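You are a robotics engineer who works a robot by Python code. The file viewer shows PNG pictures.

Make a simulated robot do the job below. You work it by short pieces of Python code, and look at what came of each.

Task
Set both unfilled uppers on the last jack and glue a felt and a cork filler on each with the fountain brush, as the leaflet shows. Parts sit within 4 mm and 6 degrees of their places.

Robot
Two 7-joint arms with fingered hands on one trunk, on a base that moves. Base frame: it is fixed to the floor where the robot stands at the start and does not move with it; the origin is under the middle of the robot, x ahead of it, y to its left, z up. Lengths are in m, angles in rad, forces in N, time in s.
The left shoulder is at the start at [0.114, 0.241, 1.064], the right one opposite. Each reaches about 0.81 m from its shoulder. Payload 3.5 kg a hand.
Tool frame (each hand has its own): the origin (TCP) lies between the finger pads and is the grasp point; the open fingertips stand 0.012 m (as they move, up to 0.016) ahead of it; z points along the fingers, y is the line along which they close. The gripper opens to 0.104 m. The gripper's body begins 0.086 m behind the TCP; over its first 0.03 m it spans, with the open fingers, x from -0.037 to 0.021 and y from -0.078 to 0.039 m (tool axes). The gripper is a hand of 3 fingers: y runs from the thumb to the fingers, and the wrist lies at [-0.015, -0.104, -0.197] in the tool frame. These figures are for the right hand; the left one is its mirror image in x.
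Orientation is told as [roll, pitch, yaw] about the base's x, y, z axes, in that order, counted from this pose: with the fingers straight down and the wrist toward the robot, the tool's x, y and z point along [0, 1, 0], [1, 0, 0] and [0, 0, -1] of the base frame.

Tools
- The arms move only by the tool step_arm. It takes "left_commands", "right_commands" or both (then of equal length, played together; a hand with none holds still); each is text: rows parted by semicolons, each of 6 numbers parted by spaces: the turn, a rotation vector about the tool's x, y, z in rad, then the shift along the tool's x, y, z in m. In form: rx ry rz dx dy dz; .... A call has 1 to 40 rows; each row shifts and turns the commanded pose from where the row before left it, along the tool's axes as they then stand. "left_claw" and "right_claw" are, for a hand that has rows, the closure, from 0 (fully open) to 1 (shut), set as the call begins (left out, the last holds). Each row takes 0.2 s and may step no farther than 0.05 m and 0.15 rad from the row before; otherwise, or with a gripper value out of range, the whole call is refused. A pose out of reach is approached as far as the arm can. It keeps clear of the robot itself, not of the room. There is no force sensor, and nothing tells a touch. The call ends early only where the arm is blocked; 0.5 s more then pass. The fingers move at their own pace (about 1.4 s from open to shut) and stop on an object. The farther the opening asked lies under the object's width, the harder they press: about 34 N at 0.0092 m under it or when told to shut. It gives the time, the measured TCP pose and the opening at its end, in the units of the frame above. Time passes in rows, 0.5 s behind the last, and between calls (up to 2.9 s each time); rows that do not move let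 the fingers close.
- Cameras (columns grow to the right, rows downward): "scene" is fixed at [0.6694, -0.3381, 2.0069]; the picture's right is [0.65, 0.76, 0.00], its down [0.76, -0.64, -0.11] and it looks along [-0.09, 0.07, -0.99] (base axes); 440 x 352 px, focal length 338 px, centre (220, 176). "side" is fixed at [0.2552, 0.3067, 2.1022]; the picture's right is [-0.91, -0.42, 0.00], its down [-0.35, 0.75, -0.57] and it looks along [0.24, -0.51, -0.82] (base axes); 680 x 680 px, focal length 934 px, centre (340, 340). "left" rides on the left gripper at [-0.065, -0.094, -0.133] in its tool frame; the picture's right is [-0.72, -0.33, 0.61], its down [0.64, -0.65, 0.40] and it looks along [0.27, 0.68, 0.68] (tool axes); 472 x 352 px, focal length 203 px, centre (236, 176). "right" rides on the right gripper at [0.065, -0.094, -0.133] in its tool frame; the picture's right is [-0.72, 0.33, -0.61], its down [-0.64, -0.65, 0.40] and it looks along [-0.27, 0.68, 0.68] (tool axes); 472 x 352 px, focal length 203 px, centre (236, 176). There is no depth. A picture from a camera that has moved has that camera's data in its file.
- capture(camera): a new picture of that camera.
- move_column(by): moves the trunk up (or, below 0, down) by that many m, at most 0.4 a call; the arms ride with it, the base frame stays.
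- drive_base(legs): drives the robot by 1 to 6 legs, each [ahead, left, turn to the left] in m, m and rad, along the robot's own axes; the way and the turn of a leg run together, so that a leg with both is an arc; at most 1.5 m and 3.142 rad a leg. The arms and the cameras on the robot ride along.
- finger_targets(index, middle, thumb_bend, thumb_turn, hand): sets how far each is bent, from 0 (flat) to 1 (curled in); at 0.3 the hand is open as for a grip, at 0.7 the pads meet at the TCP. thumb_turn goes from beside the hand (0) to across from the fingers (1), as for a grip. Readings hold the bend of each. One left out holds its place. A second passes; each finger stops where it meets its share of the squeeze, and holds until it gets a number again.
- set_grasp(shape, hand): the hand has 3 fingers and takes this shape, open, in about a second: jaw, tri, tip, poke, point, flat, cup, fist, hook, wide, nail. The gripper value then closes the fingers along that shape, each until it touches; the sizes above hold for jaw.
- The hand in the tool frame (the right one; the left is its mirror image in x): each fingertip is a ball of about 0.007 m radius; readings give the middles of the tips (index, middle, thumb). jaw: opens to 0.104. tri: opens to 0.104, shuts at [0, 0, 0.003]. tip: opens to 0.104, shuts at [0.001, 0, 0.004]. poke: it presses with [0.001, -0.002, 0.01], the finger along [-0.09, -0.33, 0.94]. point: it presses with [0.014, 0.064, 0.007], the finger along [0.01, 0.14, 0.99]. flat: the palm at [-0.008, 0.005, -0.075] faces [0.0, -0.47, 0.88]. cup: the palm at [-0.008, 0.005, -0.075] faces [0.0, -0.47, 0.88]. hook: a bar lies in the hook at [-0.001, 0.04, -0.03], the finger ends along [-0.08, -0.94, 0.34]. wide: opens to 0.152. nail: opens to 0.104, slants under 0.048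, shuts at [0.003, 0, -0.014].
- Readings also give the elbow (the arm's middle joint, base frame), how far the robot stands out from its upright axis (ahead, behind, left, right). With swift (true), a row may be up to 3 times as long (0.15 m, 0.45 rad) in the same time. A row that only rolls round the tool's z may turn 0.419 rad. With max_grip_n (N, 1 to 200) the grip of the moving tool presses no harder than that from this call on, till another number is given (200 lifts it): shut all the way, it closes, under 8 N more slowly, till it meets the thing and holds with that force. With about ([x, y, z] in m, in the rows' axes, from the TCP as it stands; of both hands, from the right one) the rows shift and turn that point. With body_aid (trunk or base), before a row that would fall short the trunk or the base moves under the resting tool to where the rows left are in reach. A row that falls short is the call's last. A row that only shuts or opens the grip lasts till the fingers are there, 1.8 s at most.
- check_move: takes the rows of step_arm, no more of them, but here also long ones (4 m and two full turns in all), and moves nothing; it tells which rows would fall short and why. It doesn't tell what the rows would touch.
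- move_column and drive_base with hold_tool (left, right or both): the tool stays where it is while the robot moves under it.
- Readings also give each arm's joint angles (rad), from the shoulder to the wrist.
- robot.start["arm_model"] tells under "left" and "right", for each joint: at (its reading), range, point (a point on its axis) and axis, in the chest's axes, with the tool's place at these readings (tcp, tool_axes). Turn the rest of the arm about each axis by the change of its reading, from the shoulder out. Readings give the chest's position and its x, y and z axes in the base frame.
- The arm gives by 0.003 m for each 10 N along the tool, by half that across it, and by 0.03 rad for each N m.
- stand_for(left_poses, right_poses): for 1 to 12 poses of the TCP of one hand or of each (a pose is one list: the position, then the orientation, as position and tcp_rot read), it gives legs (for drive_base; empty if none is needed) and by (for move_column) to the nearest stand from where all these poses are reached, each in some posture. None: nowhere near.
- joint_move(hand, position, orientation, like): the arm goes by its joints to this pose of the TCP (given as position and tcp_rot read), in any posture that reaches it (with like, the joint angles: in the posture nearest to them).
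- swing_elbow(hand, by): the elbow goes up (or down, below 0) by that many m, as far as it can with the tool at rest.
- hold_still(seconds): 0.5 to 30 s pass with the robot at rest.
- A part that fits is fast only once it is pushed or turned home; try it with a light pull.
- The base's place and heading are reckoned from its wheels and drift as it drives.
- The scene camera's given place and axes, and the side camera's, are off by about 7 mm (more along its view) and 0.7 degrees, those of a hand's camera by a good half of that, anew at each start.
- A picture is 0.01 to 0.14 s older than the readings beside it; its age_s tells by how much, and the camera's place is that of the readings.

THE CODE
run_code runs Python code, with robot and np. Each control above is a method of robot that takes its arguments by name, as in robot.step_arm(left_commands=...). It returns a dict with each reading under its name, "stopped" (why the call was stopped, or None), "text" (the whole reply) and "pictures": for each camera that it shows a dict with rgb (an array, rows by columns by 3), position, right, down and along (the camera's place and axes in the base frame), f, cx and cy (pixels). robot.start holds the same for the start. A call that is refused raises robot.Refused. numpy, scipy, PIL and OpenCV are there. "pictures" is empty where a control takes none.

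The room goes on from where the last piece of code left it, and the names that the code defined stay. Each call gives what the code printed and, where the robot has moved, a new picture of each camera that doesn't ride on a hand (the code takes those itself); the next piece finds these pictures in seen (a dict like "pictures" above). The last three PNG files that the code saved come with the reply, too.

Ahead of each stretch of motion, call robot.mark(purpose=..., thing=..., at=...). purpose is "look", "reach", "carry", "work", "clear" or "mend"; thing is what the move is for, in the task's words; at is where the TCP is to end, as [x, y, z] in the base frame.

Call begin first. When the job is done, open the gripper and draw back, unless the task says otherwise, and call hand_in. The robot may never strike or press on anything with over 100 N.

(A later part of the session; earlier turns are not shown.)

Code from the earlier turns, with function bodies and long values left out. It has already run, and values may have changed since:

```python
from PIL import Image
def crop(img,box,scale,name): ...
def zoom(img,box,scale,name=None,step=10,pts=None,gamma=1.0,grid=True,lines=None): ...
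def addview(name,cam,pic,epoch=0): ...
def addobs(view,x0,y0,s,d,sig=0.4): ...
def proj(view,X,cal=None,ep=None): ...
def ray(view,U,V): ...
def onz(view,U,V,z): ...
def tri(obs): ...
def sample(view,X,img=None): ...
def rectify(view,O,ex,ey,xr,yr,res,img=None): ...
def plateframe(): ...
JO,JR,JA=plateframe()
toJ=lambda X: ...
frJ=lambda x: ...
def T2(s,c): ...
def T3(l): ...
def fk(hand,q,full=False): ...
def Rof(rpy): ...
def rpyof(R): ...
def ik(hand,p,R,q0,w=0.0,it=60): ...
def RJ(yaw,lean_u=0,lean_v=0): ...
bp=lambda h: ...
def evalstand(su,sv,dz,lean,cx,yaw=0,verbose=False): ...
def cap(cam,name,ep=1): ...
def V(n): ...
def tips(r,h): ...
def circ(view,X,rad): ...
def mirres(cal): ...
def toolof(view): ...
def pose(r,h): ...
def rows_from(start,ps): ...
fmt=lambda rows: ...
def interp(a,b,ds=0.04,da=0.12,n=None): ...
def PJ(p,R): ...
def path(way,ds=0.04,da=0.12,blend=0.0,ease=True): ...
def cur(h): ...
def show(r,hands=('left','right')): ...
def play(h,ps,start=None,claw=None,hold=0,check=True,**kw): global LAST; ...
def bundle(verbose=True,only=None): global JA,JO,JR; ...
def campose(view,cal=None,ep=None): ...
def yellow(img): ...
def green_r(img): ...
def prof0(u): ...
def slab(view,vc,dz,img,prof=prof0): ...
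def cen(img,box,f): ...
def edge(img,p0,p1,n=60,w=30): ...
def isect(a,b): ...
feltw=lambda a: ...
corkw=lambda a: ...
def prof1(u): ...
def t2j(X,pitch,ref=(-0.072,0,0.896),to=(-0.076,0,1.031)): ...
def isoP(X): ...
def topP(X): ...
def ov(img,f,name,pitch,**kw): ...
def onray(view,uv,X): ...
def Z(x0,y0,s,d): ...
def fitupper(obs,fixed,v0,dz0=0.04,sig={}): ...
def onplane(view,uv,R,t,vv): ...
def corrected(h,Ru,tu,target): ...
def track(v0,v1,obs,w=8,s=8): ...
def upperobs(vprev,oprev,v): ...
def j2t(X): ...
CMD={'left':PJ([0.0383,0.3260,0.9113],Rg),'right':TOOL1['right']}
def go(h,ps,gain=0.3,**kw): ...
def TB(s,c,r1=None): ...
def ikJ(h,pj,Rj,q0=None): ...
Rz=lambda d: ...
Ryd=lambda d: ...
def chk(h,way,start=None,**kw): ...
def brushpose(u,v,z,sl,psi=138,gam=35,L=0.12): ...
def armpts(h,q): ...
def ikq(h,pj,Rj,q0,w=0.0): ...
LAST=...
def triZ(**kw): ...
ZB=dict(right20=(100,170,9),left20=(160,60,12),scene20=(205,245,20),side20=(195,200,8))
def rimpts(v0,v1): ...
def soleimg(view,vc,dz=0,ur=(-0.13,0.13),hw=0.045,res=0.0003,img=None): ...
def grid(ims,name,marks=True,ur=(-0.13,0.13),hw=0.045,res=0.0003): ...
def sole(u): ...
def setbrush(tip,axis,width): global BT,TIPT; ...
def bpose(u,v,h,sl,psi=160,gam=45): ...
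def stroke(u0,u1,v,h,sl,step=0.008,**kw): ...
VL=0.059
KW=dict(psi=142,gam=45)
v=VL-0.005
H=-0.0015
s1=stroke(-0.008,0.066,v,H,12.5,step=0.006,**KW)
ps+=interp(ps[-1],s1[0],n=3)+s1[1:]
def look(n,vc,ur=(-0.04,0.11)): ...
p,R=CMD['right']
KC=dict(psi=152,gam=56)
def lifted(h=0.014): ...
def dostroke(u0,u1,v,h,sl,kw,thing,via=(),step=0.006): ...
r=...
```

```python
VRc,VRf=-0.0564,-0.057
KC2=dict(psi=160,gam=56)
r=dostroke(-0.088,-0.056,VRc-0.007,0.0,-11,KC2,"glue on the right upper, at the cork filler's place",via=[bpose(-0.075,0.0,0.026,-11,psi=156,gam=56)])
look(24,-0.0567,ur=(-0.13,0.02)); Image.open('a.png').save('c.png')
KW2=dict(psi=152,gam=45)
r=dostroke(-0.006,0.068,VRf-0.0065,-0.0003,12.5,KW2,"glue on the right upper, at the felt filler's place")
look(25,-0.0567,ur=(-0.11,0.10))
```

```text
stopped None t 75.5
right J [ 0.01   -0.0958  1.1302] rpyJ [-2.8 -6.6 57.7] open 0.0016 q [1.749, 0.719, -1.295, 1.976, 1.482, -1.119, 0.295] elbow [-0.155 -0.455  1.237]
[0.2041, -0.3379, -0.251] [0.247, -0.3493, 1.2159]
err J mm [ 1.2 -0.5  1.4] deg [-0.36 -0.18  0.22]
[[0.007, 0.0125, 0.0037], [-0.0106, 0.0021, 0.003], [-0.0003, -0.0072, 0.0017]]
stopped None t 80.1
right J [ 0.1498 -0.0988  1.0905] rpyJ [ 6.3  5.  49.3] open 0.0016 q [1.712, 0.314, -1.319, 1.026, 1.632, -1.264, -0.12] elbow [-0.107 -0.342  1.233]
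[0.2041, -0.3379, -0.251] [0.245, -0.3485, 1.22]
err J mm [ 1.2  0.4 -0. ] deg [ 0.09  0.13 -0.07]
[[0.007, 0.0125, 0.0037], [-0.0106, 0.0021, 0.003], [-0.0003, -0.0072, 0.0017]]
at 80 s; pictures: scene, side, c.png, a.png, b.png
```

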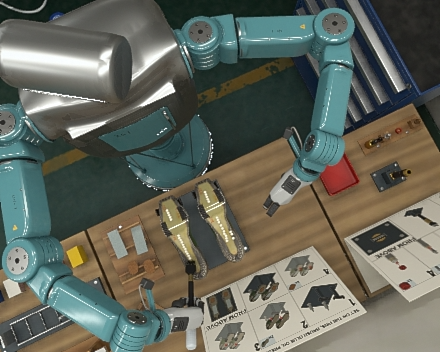

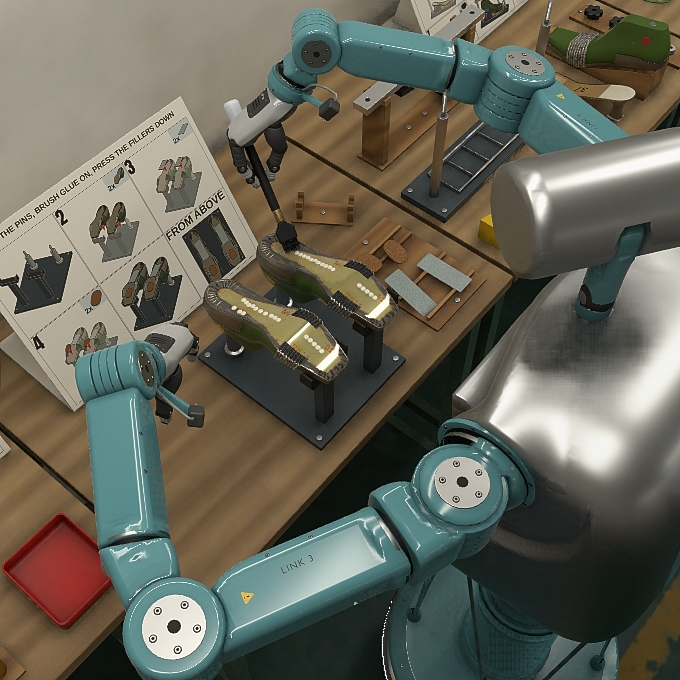

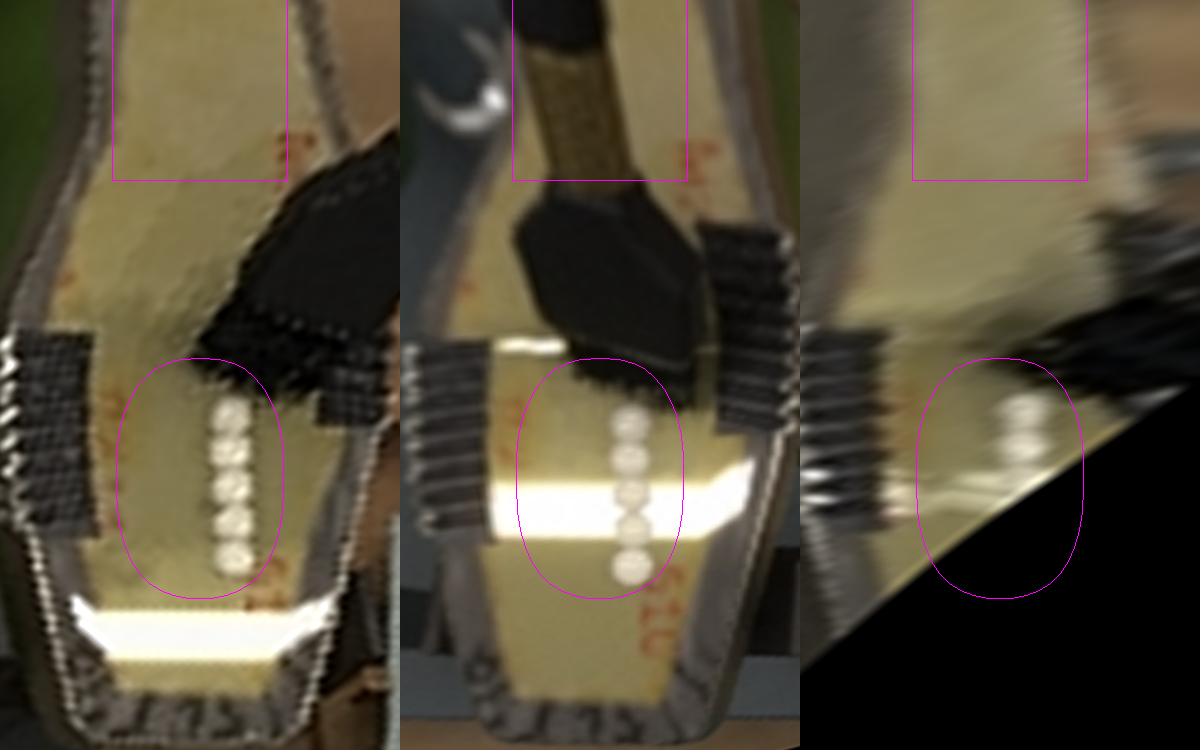

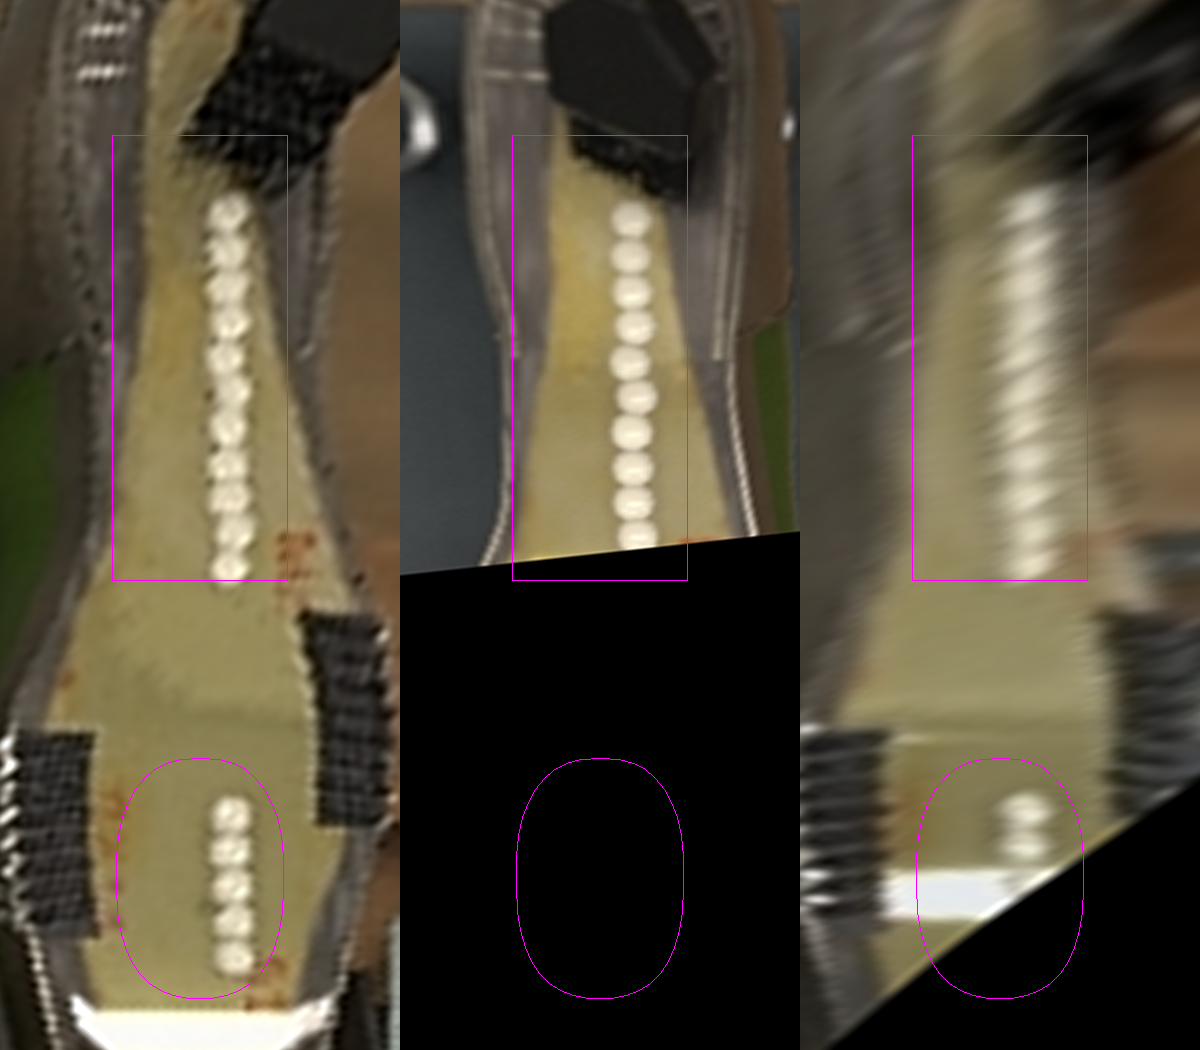

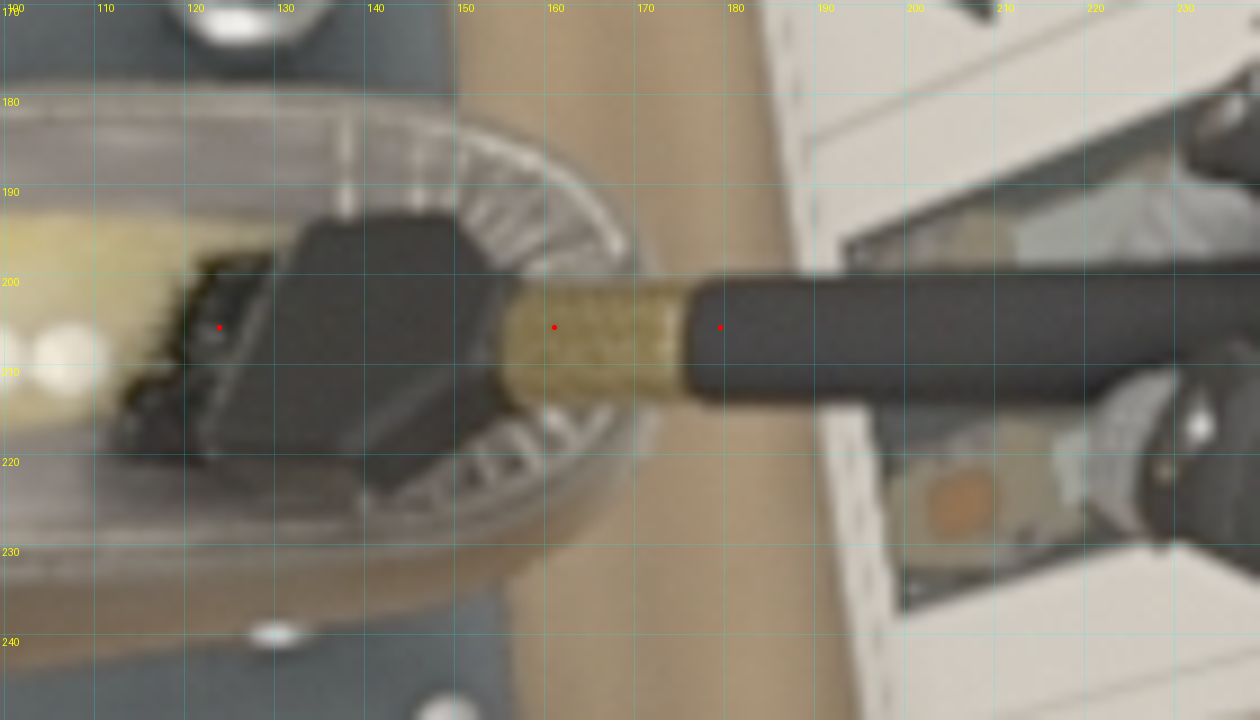

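```python
r=dostroke(-0.004,0.069,VRf+0.0055,-0.0003,12.5,KW2,"glue on the right upper, at the felt filler's place")
r=dostroke(-0.088,-0.056,VRc+0.0055,0.0,-11,KC2,"glue on the right upper, at the cork filler's place",via=[bpose(-0.04,VRc+0.0055,0.02,0,psi=156,gam=52)])
look(26,-0.0567,ur=(-0.11,0.10)); Image.open('a.png').save('c.png')
r=dostroke(-0.088,-0.056,VL+0.0035,0.0,-11,KC,"glue on the left upper, at the cork filler's place",via=[bpose(-0.075,0.0,0.026,-11,psi=156,gam=56)])
r=dostroke(-0.005,0.068,VL+0.004,-0.0003,12.5,KW,"glue on the left upper, at the felt filler's place")
look(27,VL,ur=(-0.11,0.10))
```

```text
stopped None t 84.8
right J [ 0.1509 -0.0856  1.0914] rpyJ [ 6.3  4.9 49.3] open 0.0012 q [1.716, 0.274, -1.326, 0.99, 1.63, -1.255, -0.119] elbow [-0.102 -0.332  1.237]
[0.2041, -0.3379, -0.251] [0.2448, -0.3489, 1.222]
err J mm [1.3 1.6 1.1] deg [ 0.17  0.06 -0.07]
[[0.007, 0.0125, 0.0037], [-0.0104, 0.0022, 0.004], [0.0006, -0.0066, 0.0014]]
stopped None t 88.8
right J [ 0.0096 -0.0823  1.1285] rpyJ [-2.6 -6.7 57.6] open 0.0001 q [1.749, 0.684, -1.326, 1.967, 1.456, -1.098, 0.326] elbow [-0.151 -0.445  1.242]
[0.2041, -0.3379, -0.251] [0.2449, -0.3487, 1.2216]
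err J mm [ 0.9  0.5 -0.3] deg [-0.15 -0.05  0.13]
[[0.0059, 0.0047, 0.0029], [-0.0104, -0.0016, 0.0025], [0.0004, 0.0019, -0.0017]]
stopped None t 92.1
right J [0.0037 0.0201 1.1295] rpyJ [-2.2 -8.4 49.4] open 0.0001 q [1.801, 0.363, -1.396, 1.883, 1.197, -1.152, 0.747] elbow [-0.114 -0.359  1.258]
[0.2041, -0.3379, -0.251] [0.2447, -0.3488, 1.2222]
err J mm [1.  0.1 1. ] deg [ 0.14 -0.15 -0.05]
[[0.0072, 0.0048, 0.0032], [-0.0104, -0.0016, 0.0025], [0.0004, 0.0019, -0.0017]]
stopped None t 96.7
right J [0.1431 0.0191 1.0927] rpyJ [ 5.8  6.6 39.5] open 0.0001 q [1.759, -0.005, -1.374, 0.84, 1.492, -1.227, 0.197] elbow [-0.101 -0.248  1.245]
[0.2041, -0.3379, -0.251] [0.2478, -0.3481, 1.2205]
err J mm [0.4 3.2 2.4] deg [ 0.13 -0.09  0.15]
[[0.0072, 0.0044, 0.0051], [-0.0109, -0.0015, 0.0018], [0.0004, 0.0019, -0.0017]]
at 97 s; pictures: scene, side, c.png, a.png, b.png
```

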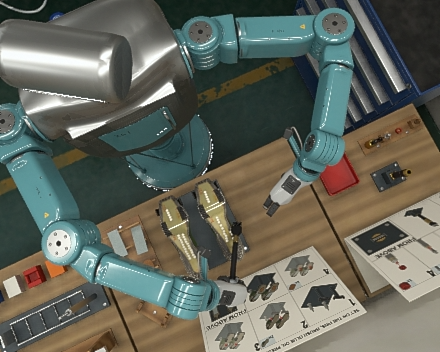

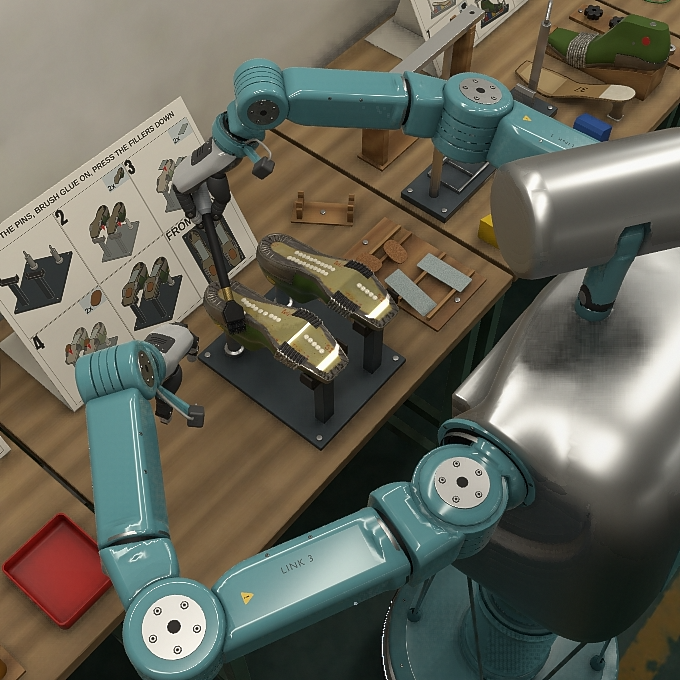

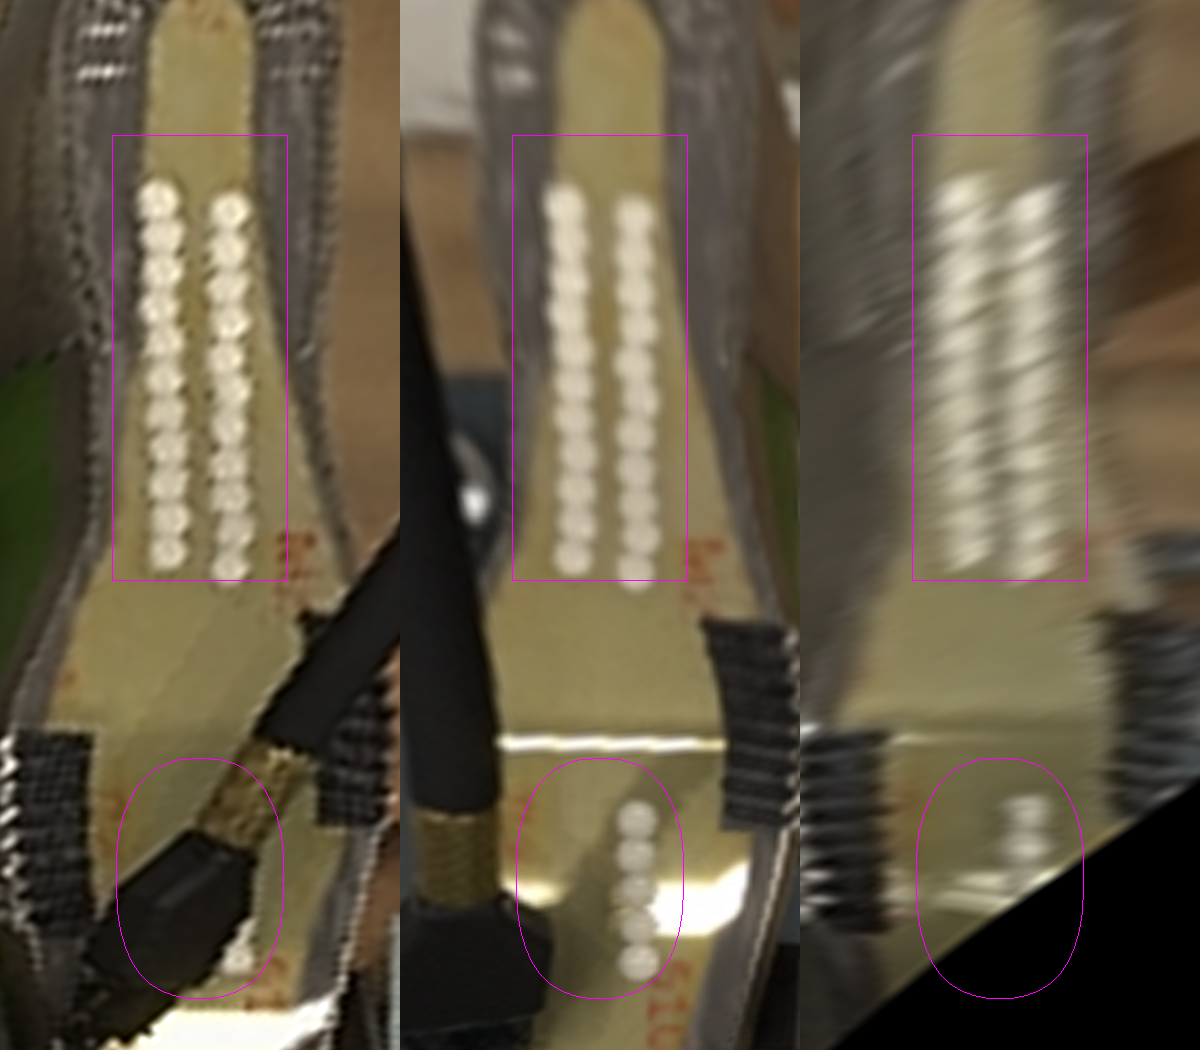

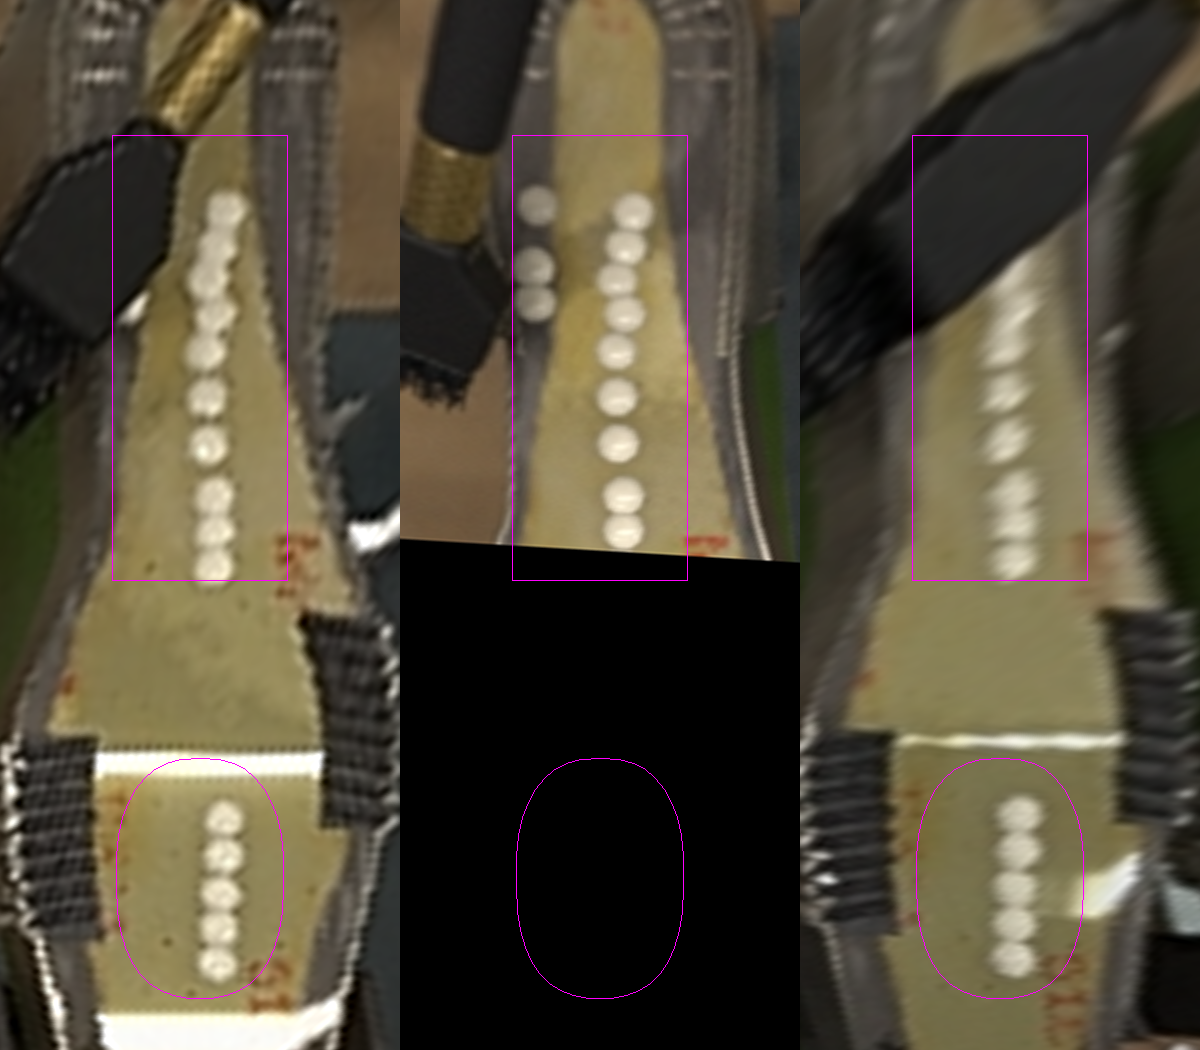

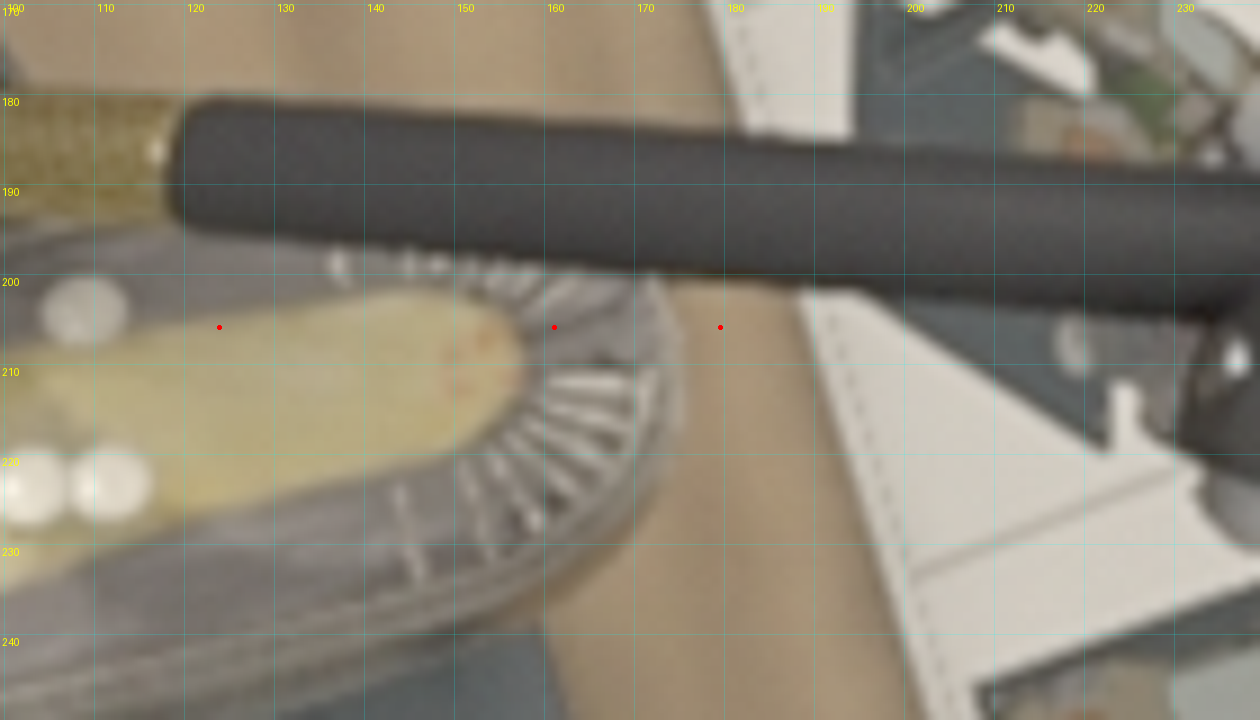

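```python
cap('scene','scene27'); print(LAST['right_bend'],LAST['right_fingertips'])
zoom(V('right27'),(20,110,400,300),3.6,'a.png',gamma=0.5,step=20)
zoom(V('left27'),(100,30,320,190),6,'b.png',gamma=0.6)
zoom(V('side27'),(150,130,300,350),6,'c.png',gamma=0.6)
```

```text
[0.7, 0.73, 0.76, 1.0] [[0.0072, 0.0044, 0.0051], [-0.0109, -0.0015, 0.0018], [0.0004, 0.0019, -0.0017]]
at 97 s; pictures: a.png, b.png, c.png
```

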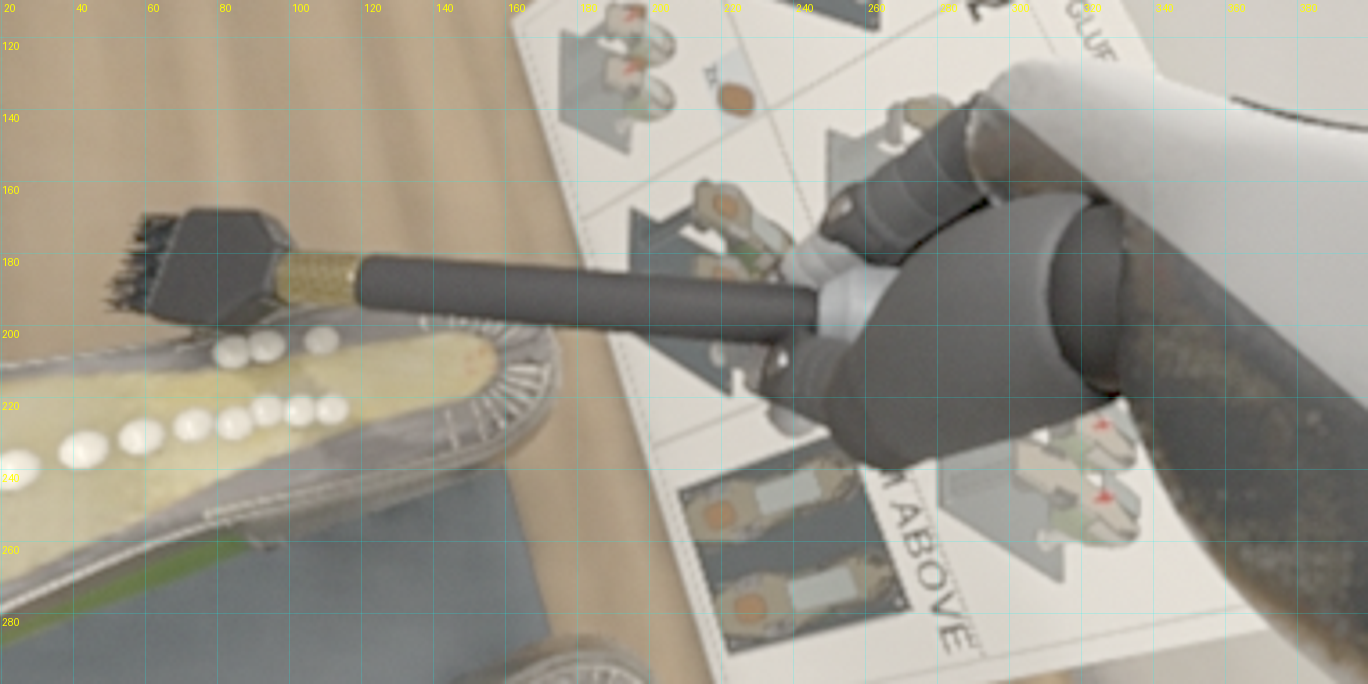

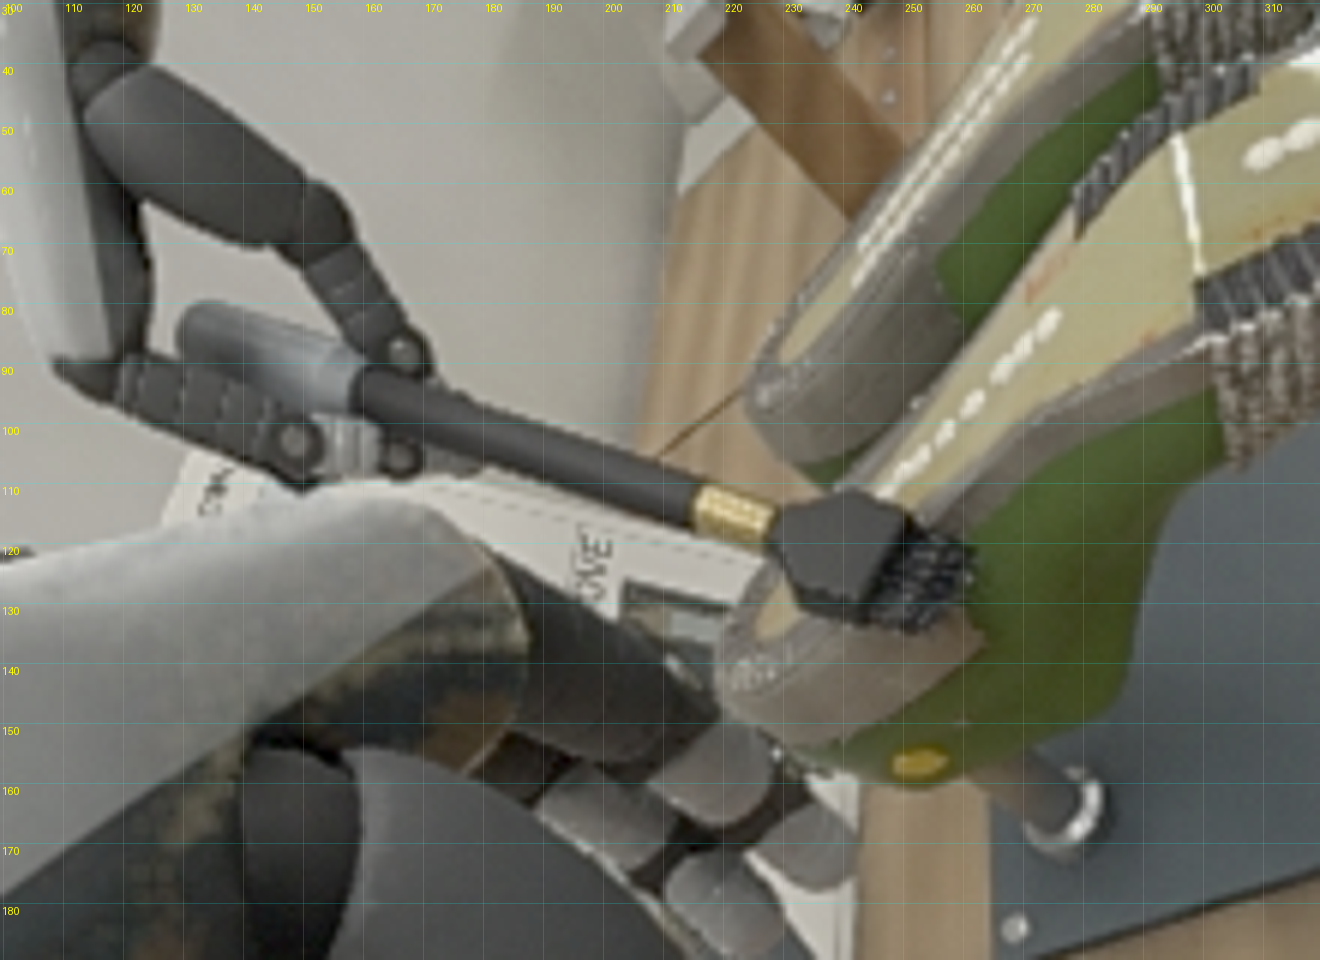

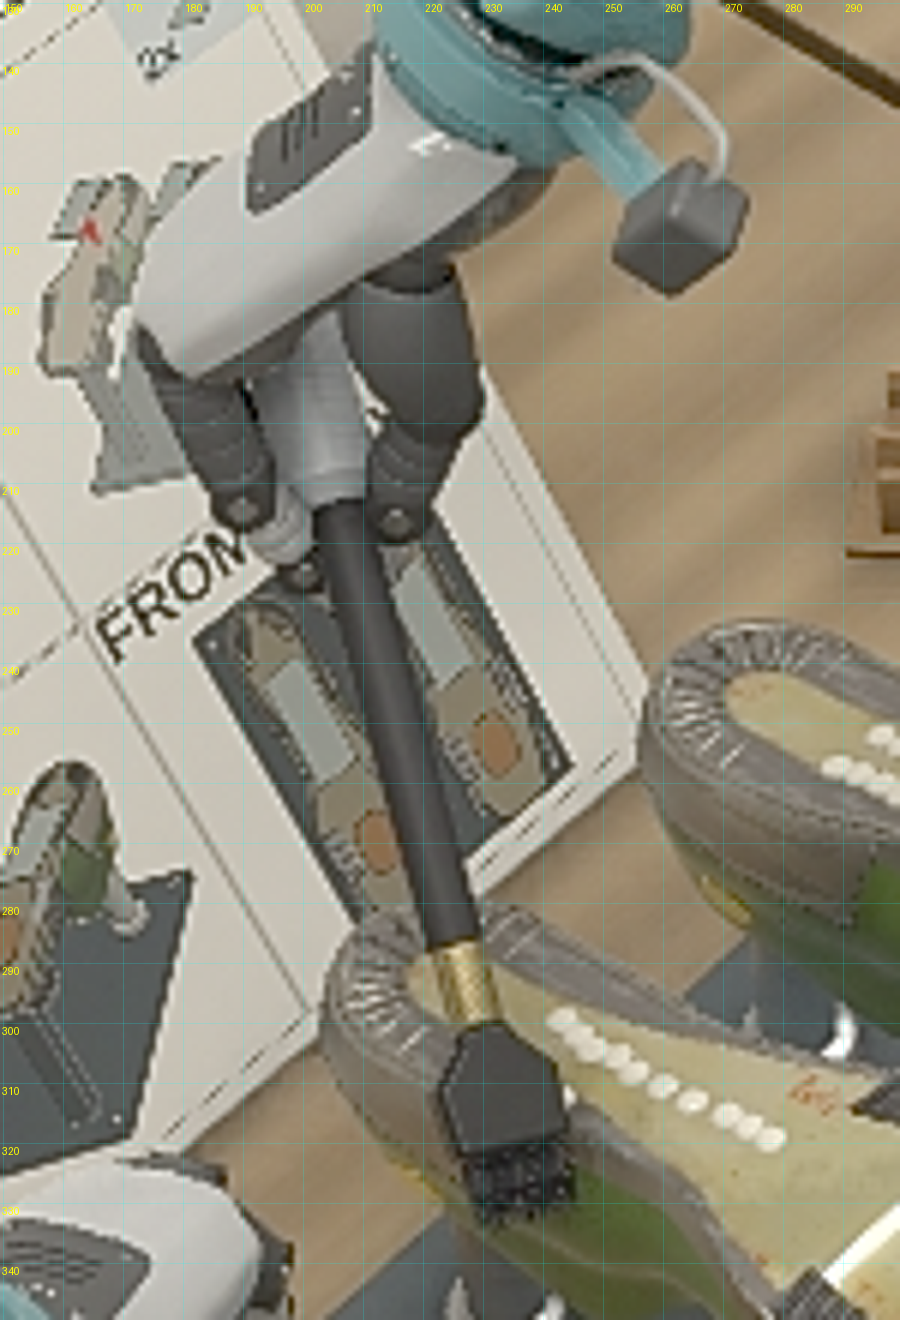

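```python
ZB.update(right27=(20,110,3.6),left27=(100,30,6),side27=(150,130,6))
p,R=toolof('right27'); p=(p+CMD['right'][0])/2; BR={}
for nm,kw in dict(tip=dict(right27=(124,262),left27=(968,582),side27=(522,1212)),bH=dict(right27=(285,277),left27=(772,522),side27=(480,1024)),bA=dict(right27=(366,281),left27=(697,502),side27=(452,943)),bB=dict(right27=(822,314),left27=(355,388),side27=(338,500)),cA=dict(right27=(140,215),left27=(950,625),side27=(478,1222)),cB=dict(right27=(108,308),left27=(975,542),side27=(572,1198))).items():
    X,r_=triZ(**kw); BR[nm]=X; print(nm,np.round(X,4),r_,'tool',np.round((frJ(X)-p)@R,4))
ax=BR['bA']-BR['bB']; ax/=np.linalg.norm(ax); print('axis',ax,np.degrees(np.arctan2(ax[1],ax[0])),np.degrees(np.arcsin(-ax[2])),'tool',np.round(ax@JR.T@R,3))
pp,d=ray('left27',100+183/6,30+330/6); pp=toJ(pp); d=d@JR; t=np.linalg.lstsq(np.array([d,ax]).T,BR['bB']-pp,rcond=None)[0]; print('bottle len',t[1])
# cradle
ZB.update(right18=(90,140,6.5),right19=(90,140,6.5),side18=(250,140,8),right17=(95,180,8))
zoom(V('side27'),(285,183,360,232),16,'a.png',gamma=0.6); zoom(V('scene20'),(130,290,180,332),22,'b.png',gamma=0.6); zoom(V('right18'),(160,175,215,240),16,'c.png',gamma=0.6)
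```

```text
tip [0.022  0.1014 1.02  ] [ 0.12 -0.36 -0.99  0.79  1.93  0.35] tool [ 0.1336 -0.0312  0.0889]
bH [0.0533 0.0809 1.0474] [ 0.82 -1.14  1.44 -0.57  1.09 -0.29] tool [ 0.1008 -0.0233  0.0569]
bA [0.0683 0.0727 1.058 ] [ 0.9  -1.27  1.58 -0.46  1.35 -0.32] tool [ 0.0862 -0.0181  0.0442]
bB [0.1449 0.0252 1.117 ] [ 0.5  -0.67  1.33 -0.32  0.35 -0.13] tool [ 0.0075  0.0039 -0.026 ]
cA [0.0266 0.1123 1.0221] [-0.03  0.07 -1.6   0.61  1.46  0.97] tool [ 0.1394 -0.0211  0.0862]
cB [0.0178 0.0905 1.0194] [ 0.3  -0.62  0.43  0.14  1.08 -0.39] tool [ 0.1277 -0.0412  0.09  ]
axis [-0.71071574  0.44077953 -0.54826685] 148.19318194617955 33.248192771431775 tool [ 0.73  -0.205  0.652]
bottle len 0.06673846952936159
at 97 s; pictures: a.png, b.png, c.png
```

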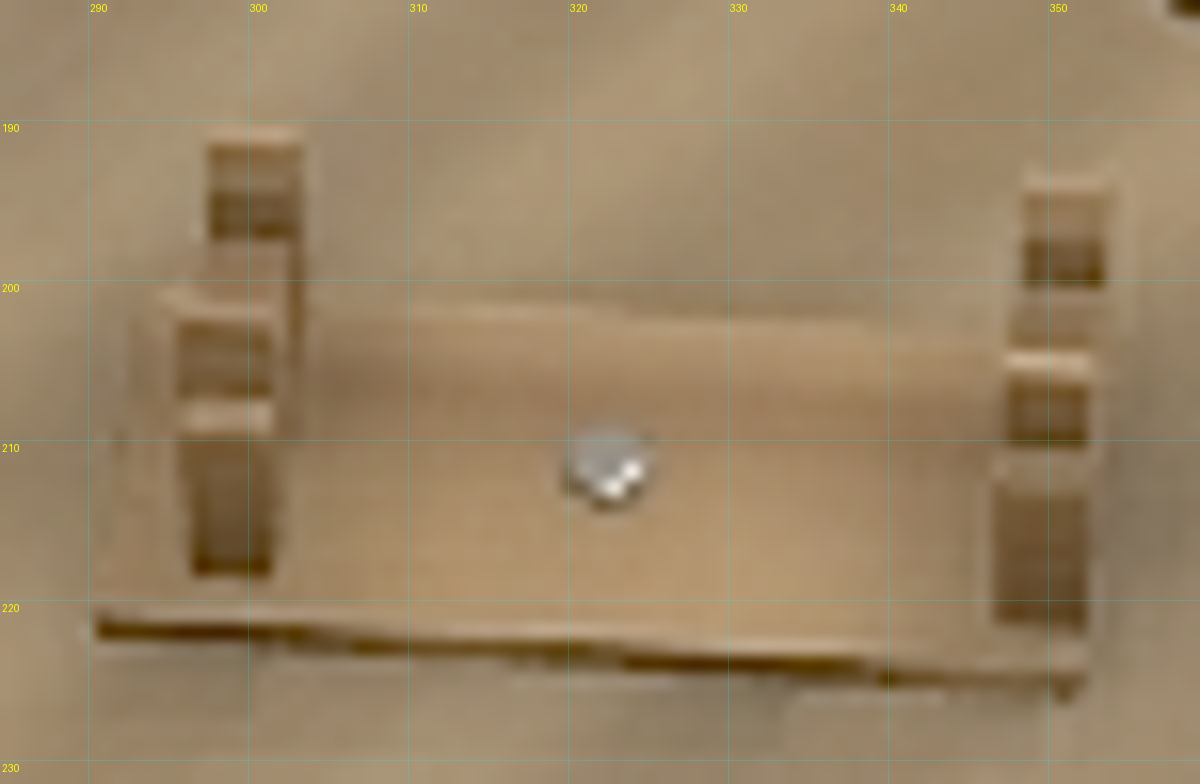

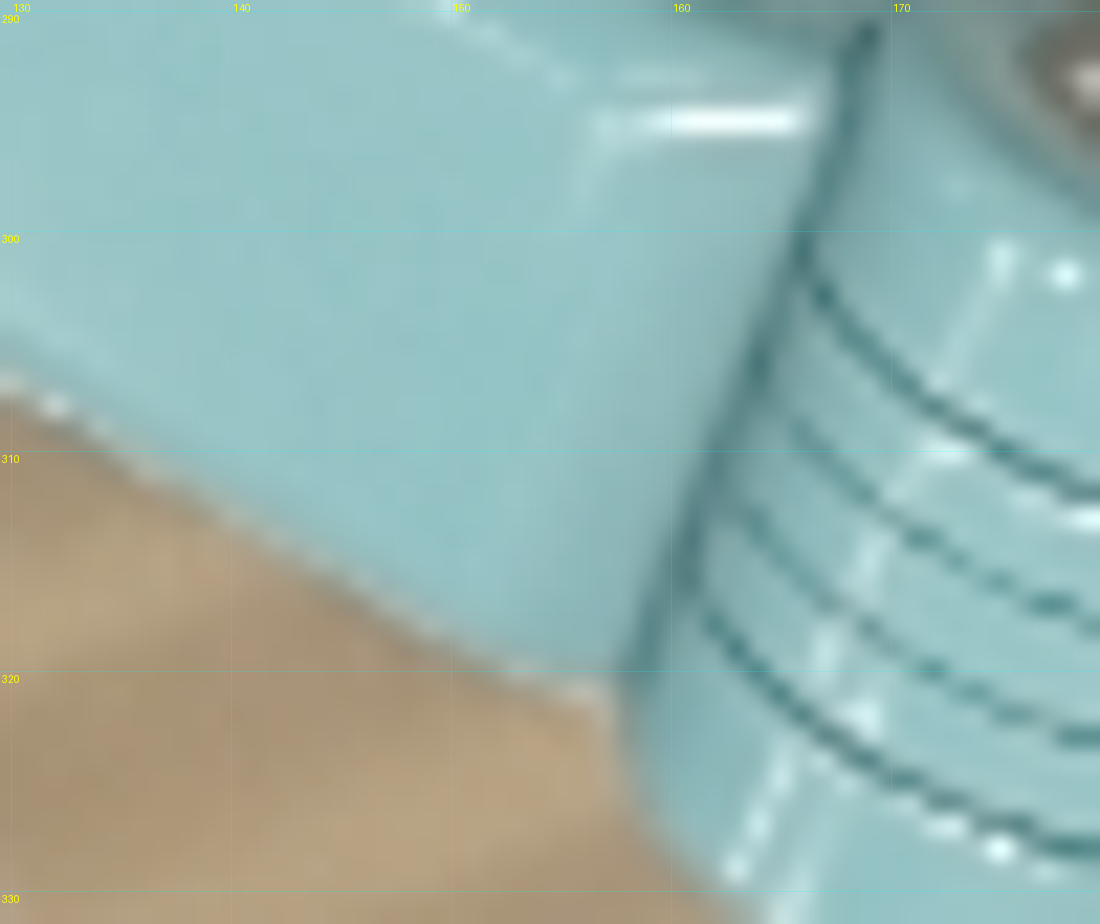

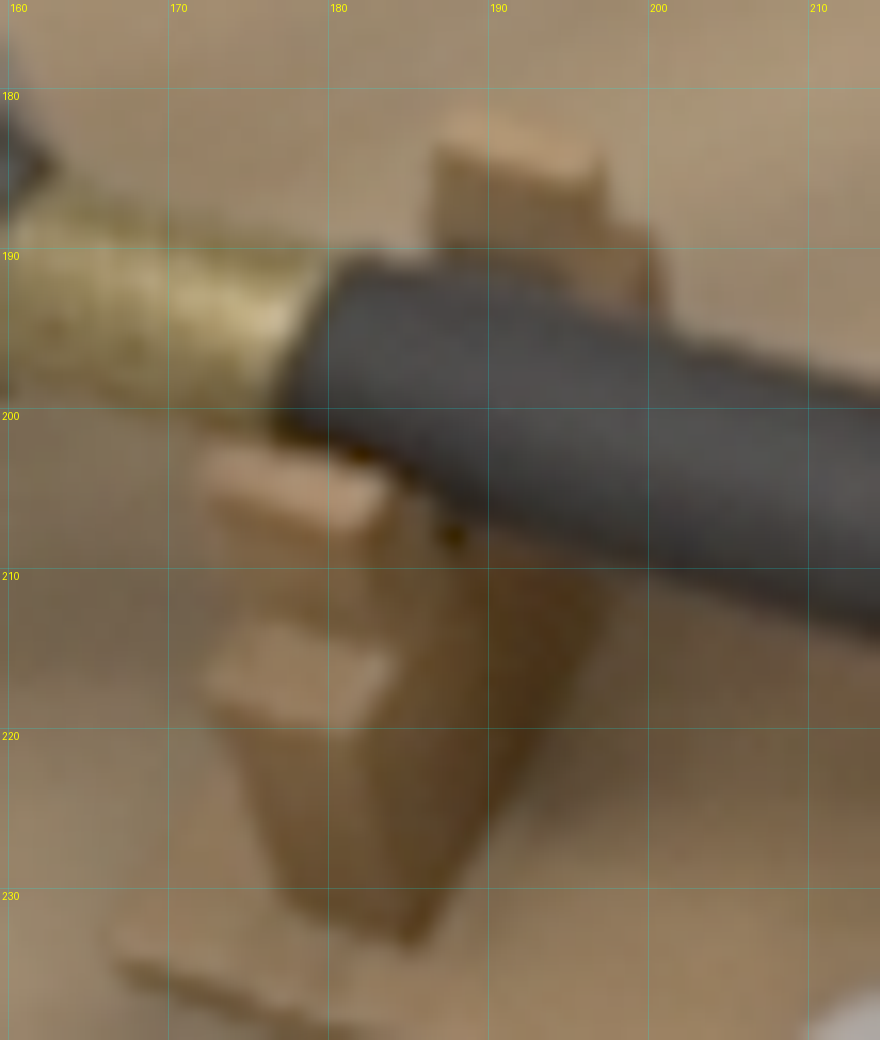

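```python
for c in ('right','side','left','scene'): cap(c,c+'28')
print(LAST['text'])
Image.fromarray(V('side28')).resize((1020,1020),Image.BICUBIC).save('a.png')
zoom(V('right28'),(0,0,472,352),2.4,'b.png',gamma=0.7,step=50)
zoom(V('left28'),(0,0,472,352),2.4,'c.png',gamma=0.7,step=50)
```

```text
time: 96.7
left_position: [0.724, -0.1945, 1.0663]
left_tcp_rot: [0.074, -0.047, -1.348]
left_opening: 0.0781
left_shape: jaw
left_bend: [0.4, 0.4, 0.4, 0.98]
left_fingertips: [[-0.006, 0.0456, 0.004], [0.0109, 0.046, 0.0036], [0.0001, -0.0469, 0.0038]]
left_joint angles: [1.747, 1.265, -1.501, 1.93, 1.881, -1.028, -0.504]
left_elbow: [0.5101, 0.1191, 1.2298]
right_position: [0.8061, -0.4377, 1.0927]
right_tcp_rot: [0.101, 0.116, 0.434]
right_opening: 0.0001
right_shape: jaw
right_bend: [0.7, 0.73, 0.76, 1.0]
right_fingertips: [[0.0072, 0.0044, 0.0051], [-0.0109, -0.0015, 0.0018], [0.0004, 0.0019, -0.0017]]
right_joint angles: [1.759, -0.005, -1.374, 0.84, 1.492, -1.227, 0.197]
right_elbow: [0.5026, -0.6342, 1.2448]
right joints allow a turn about the tool's z of: [1.047, -0.349]
trunk travel left (down, up): [-0.314, 0.44]
robot x, y, heading: [0.2041, -0.3379, -0.251]
stands out: [0.665, 0.24, 0.585, 0.296]
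chest position: [0.2478, -0.3481, 1.2205]
chest axes: [[0.9616, -0.2488, -0.1161], [0.2504, 0.9681, -0.0001], [0.1125, -0.029, 0.9932]]
at 97 s; pictures: a.png, b.png, c.png
```

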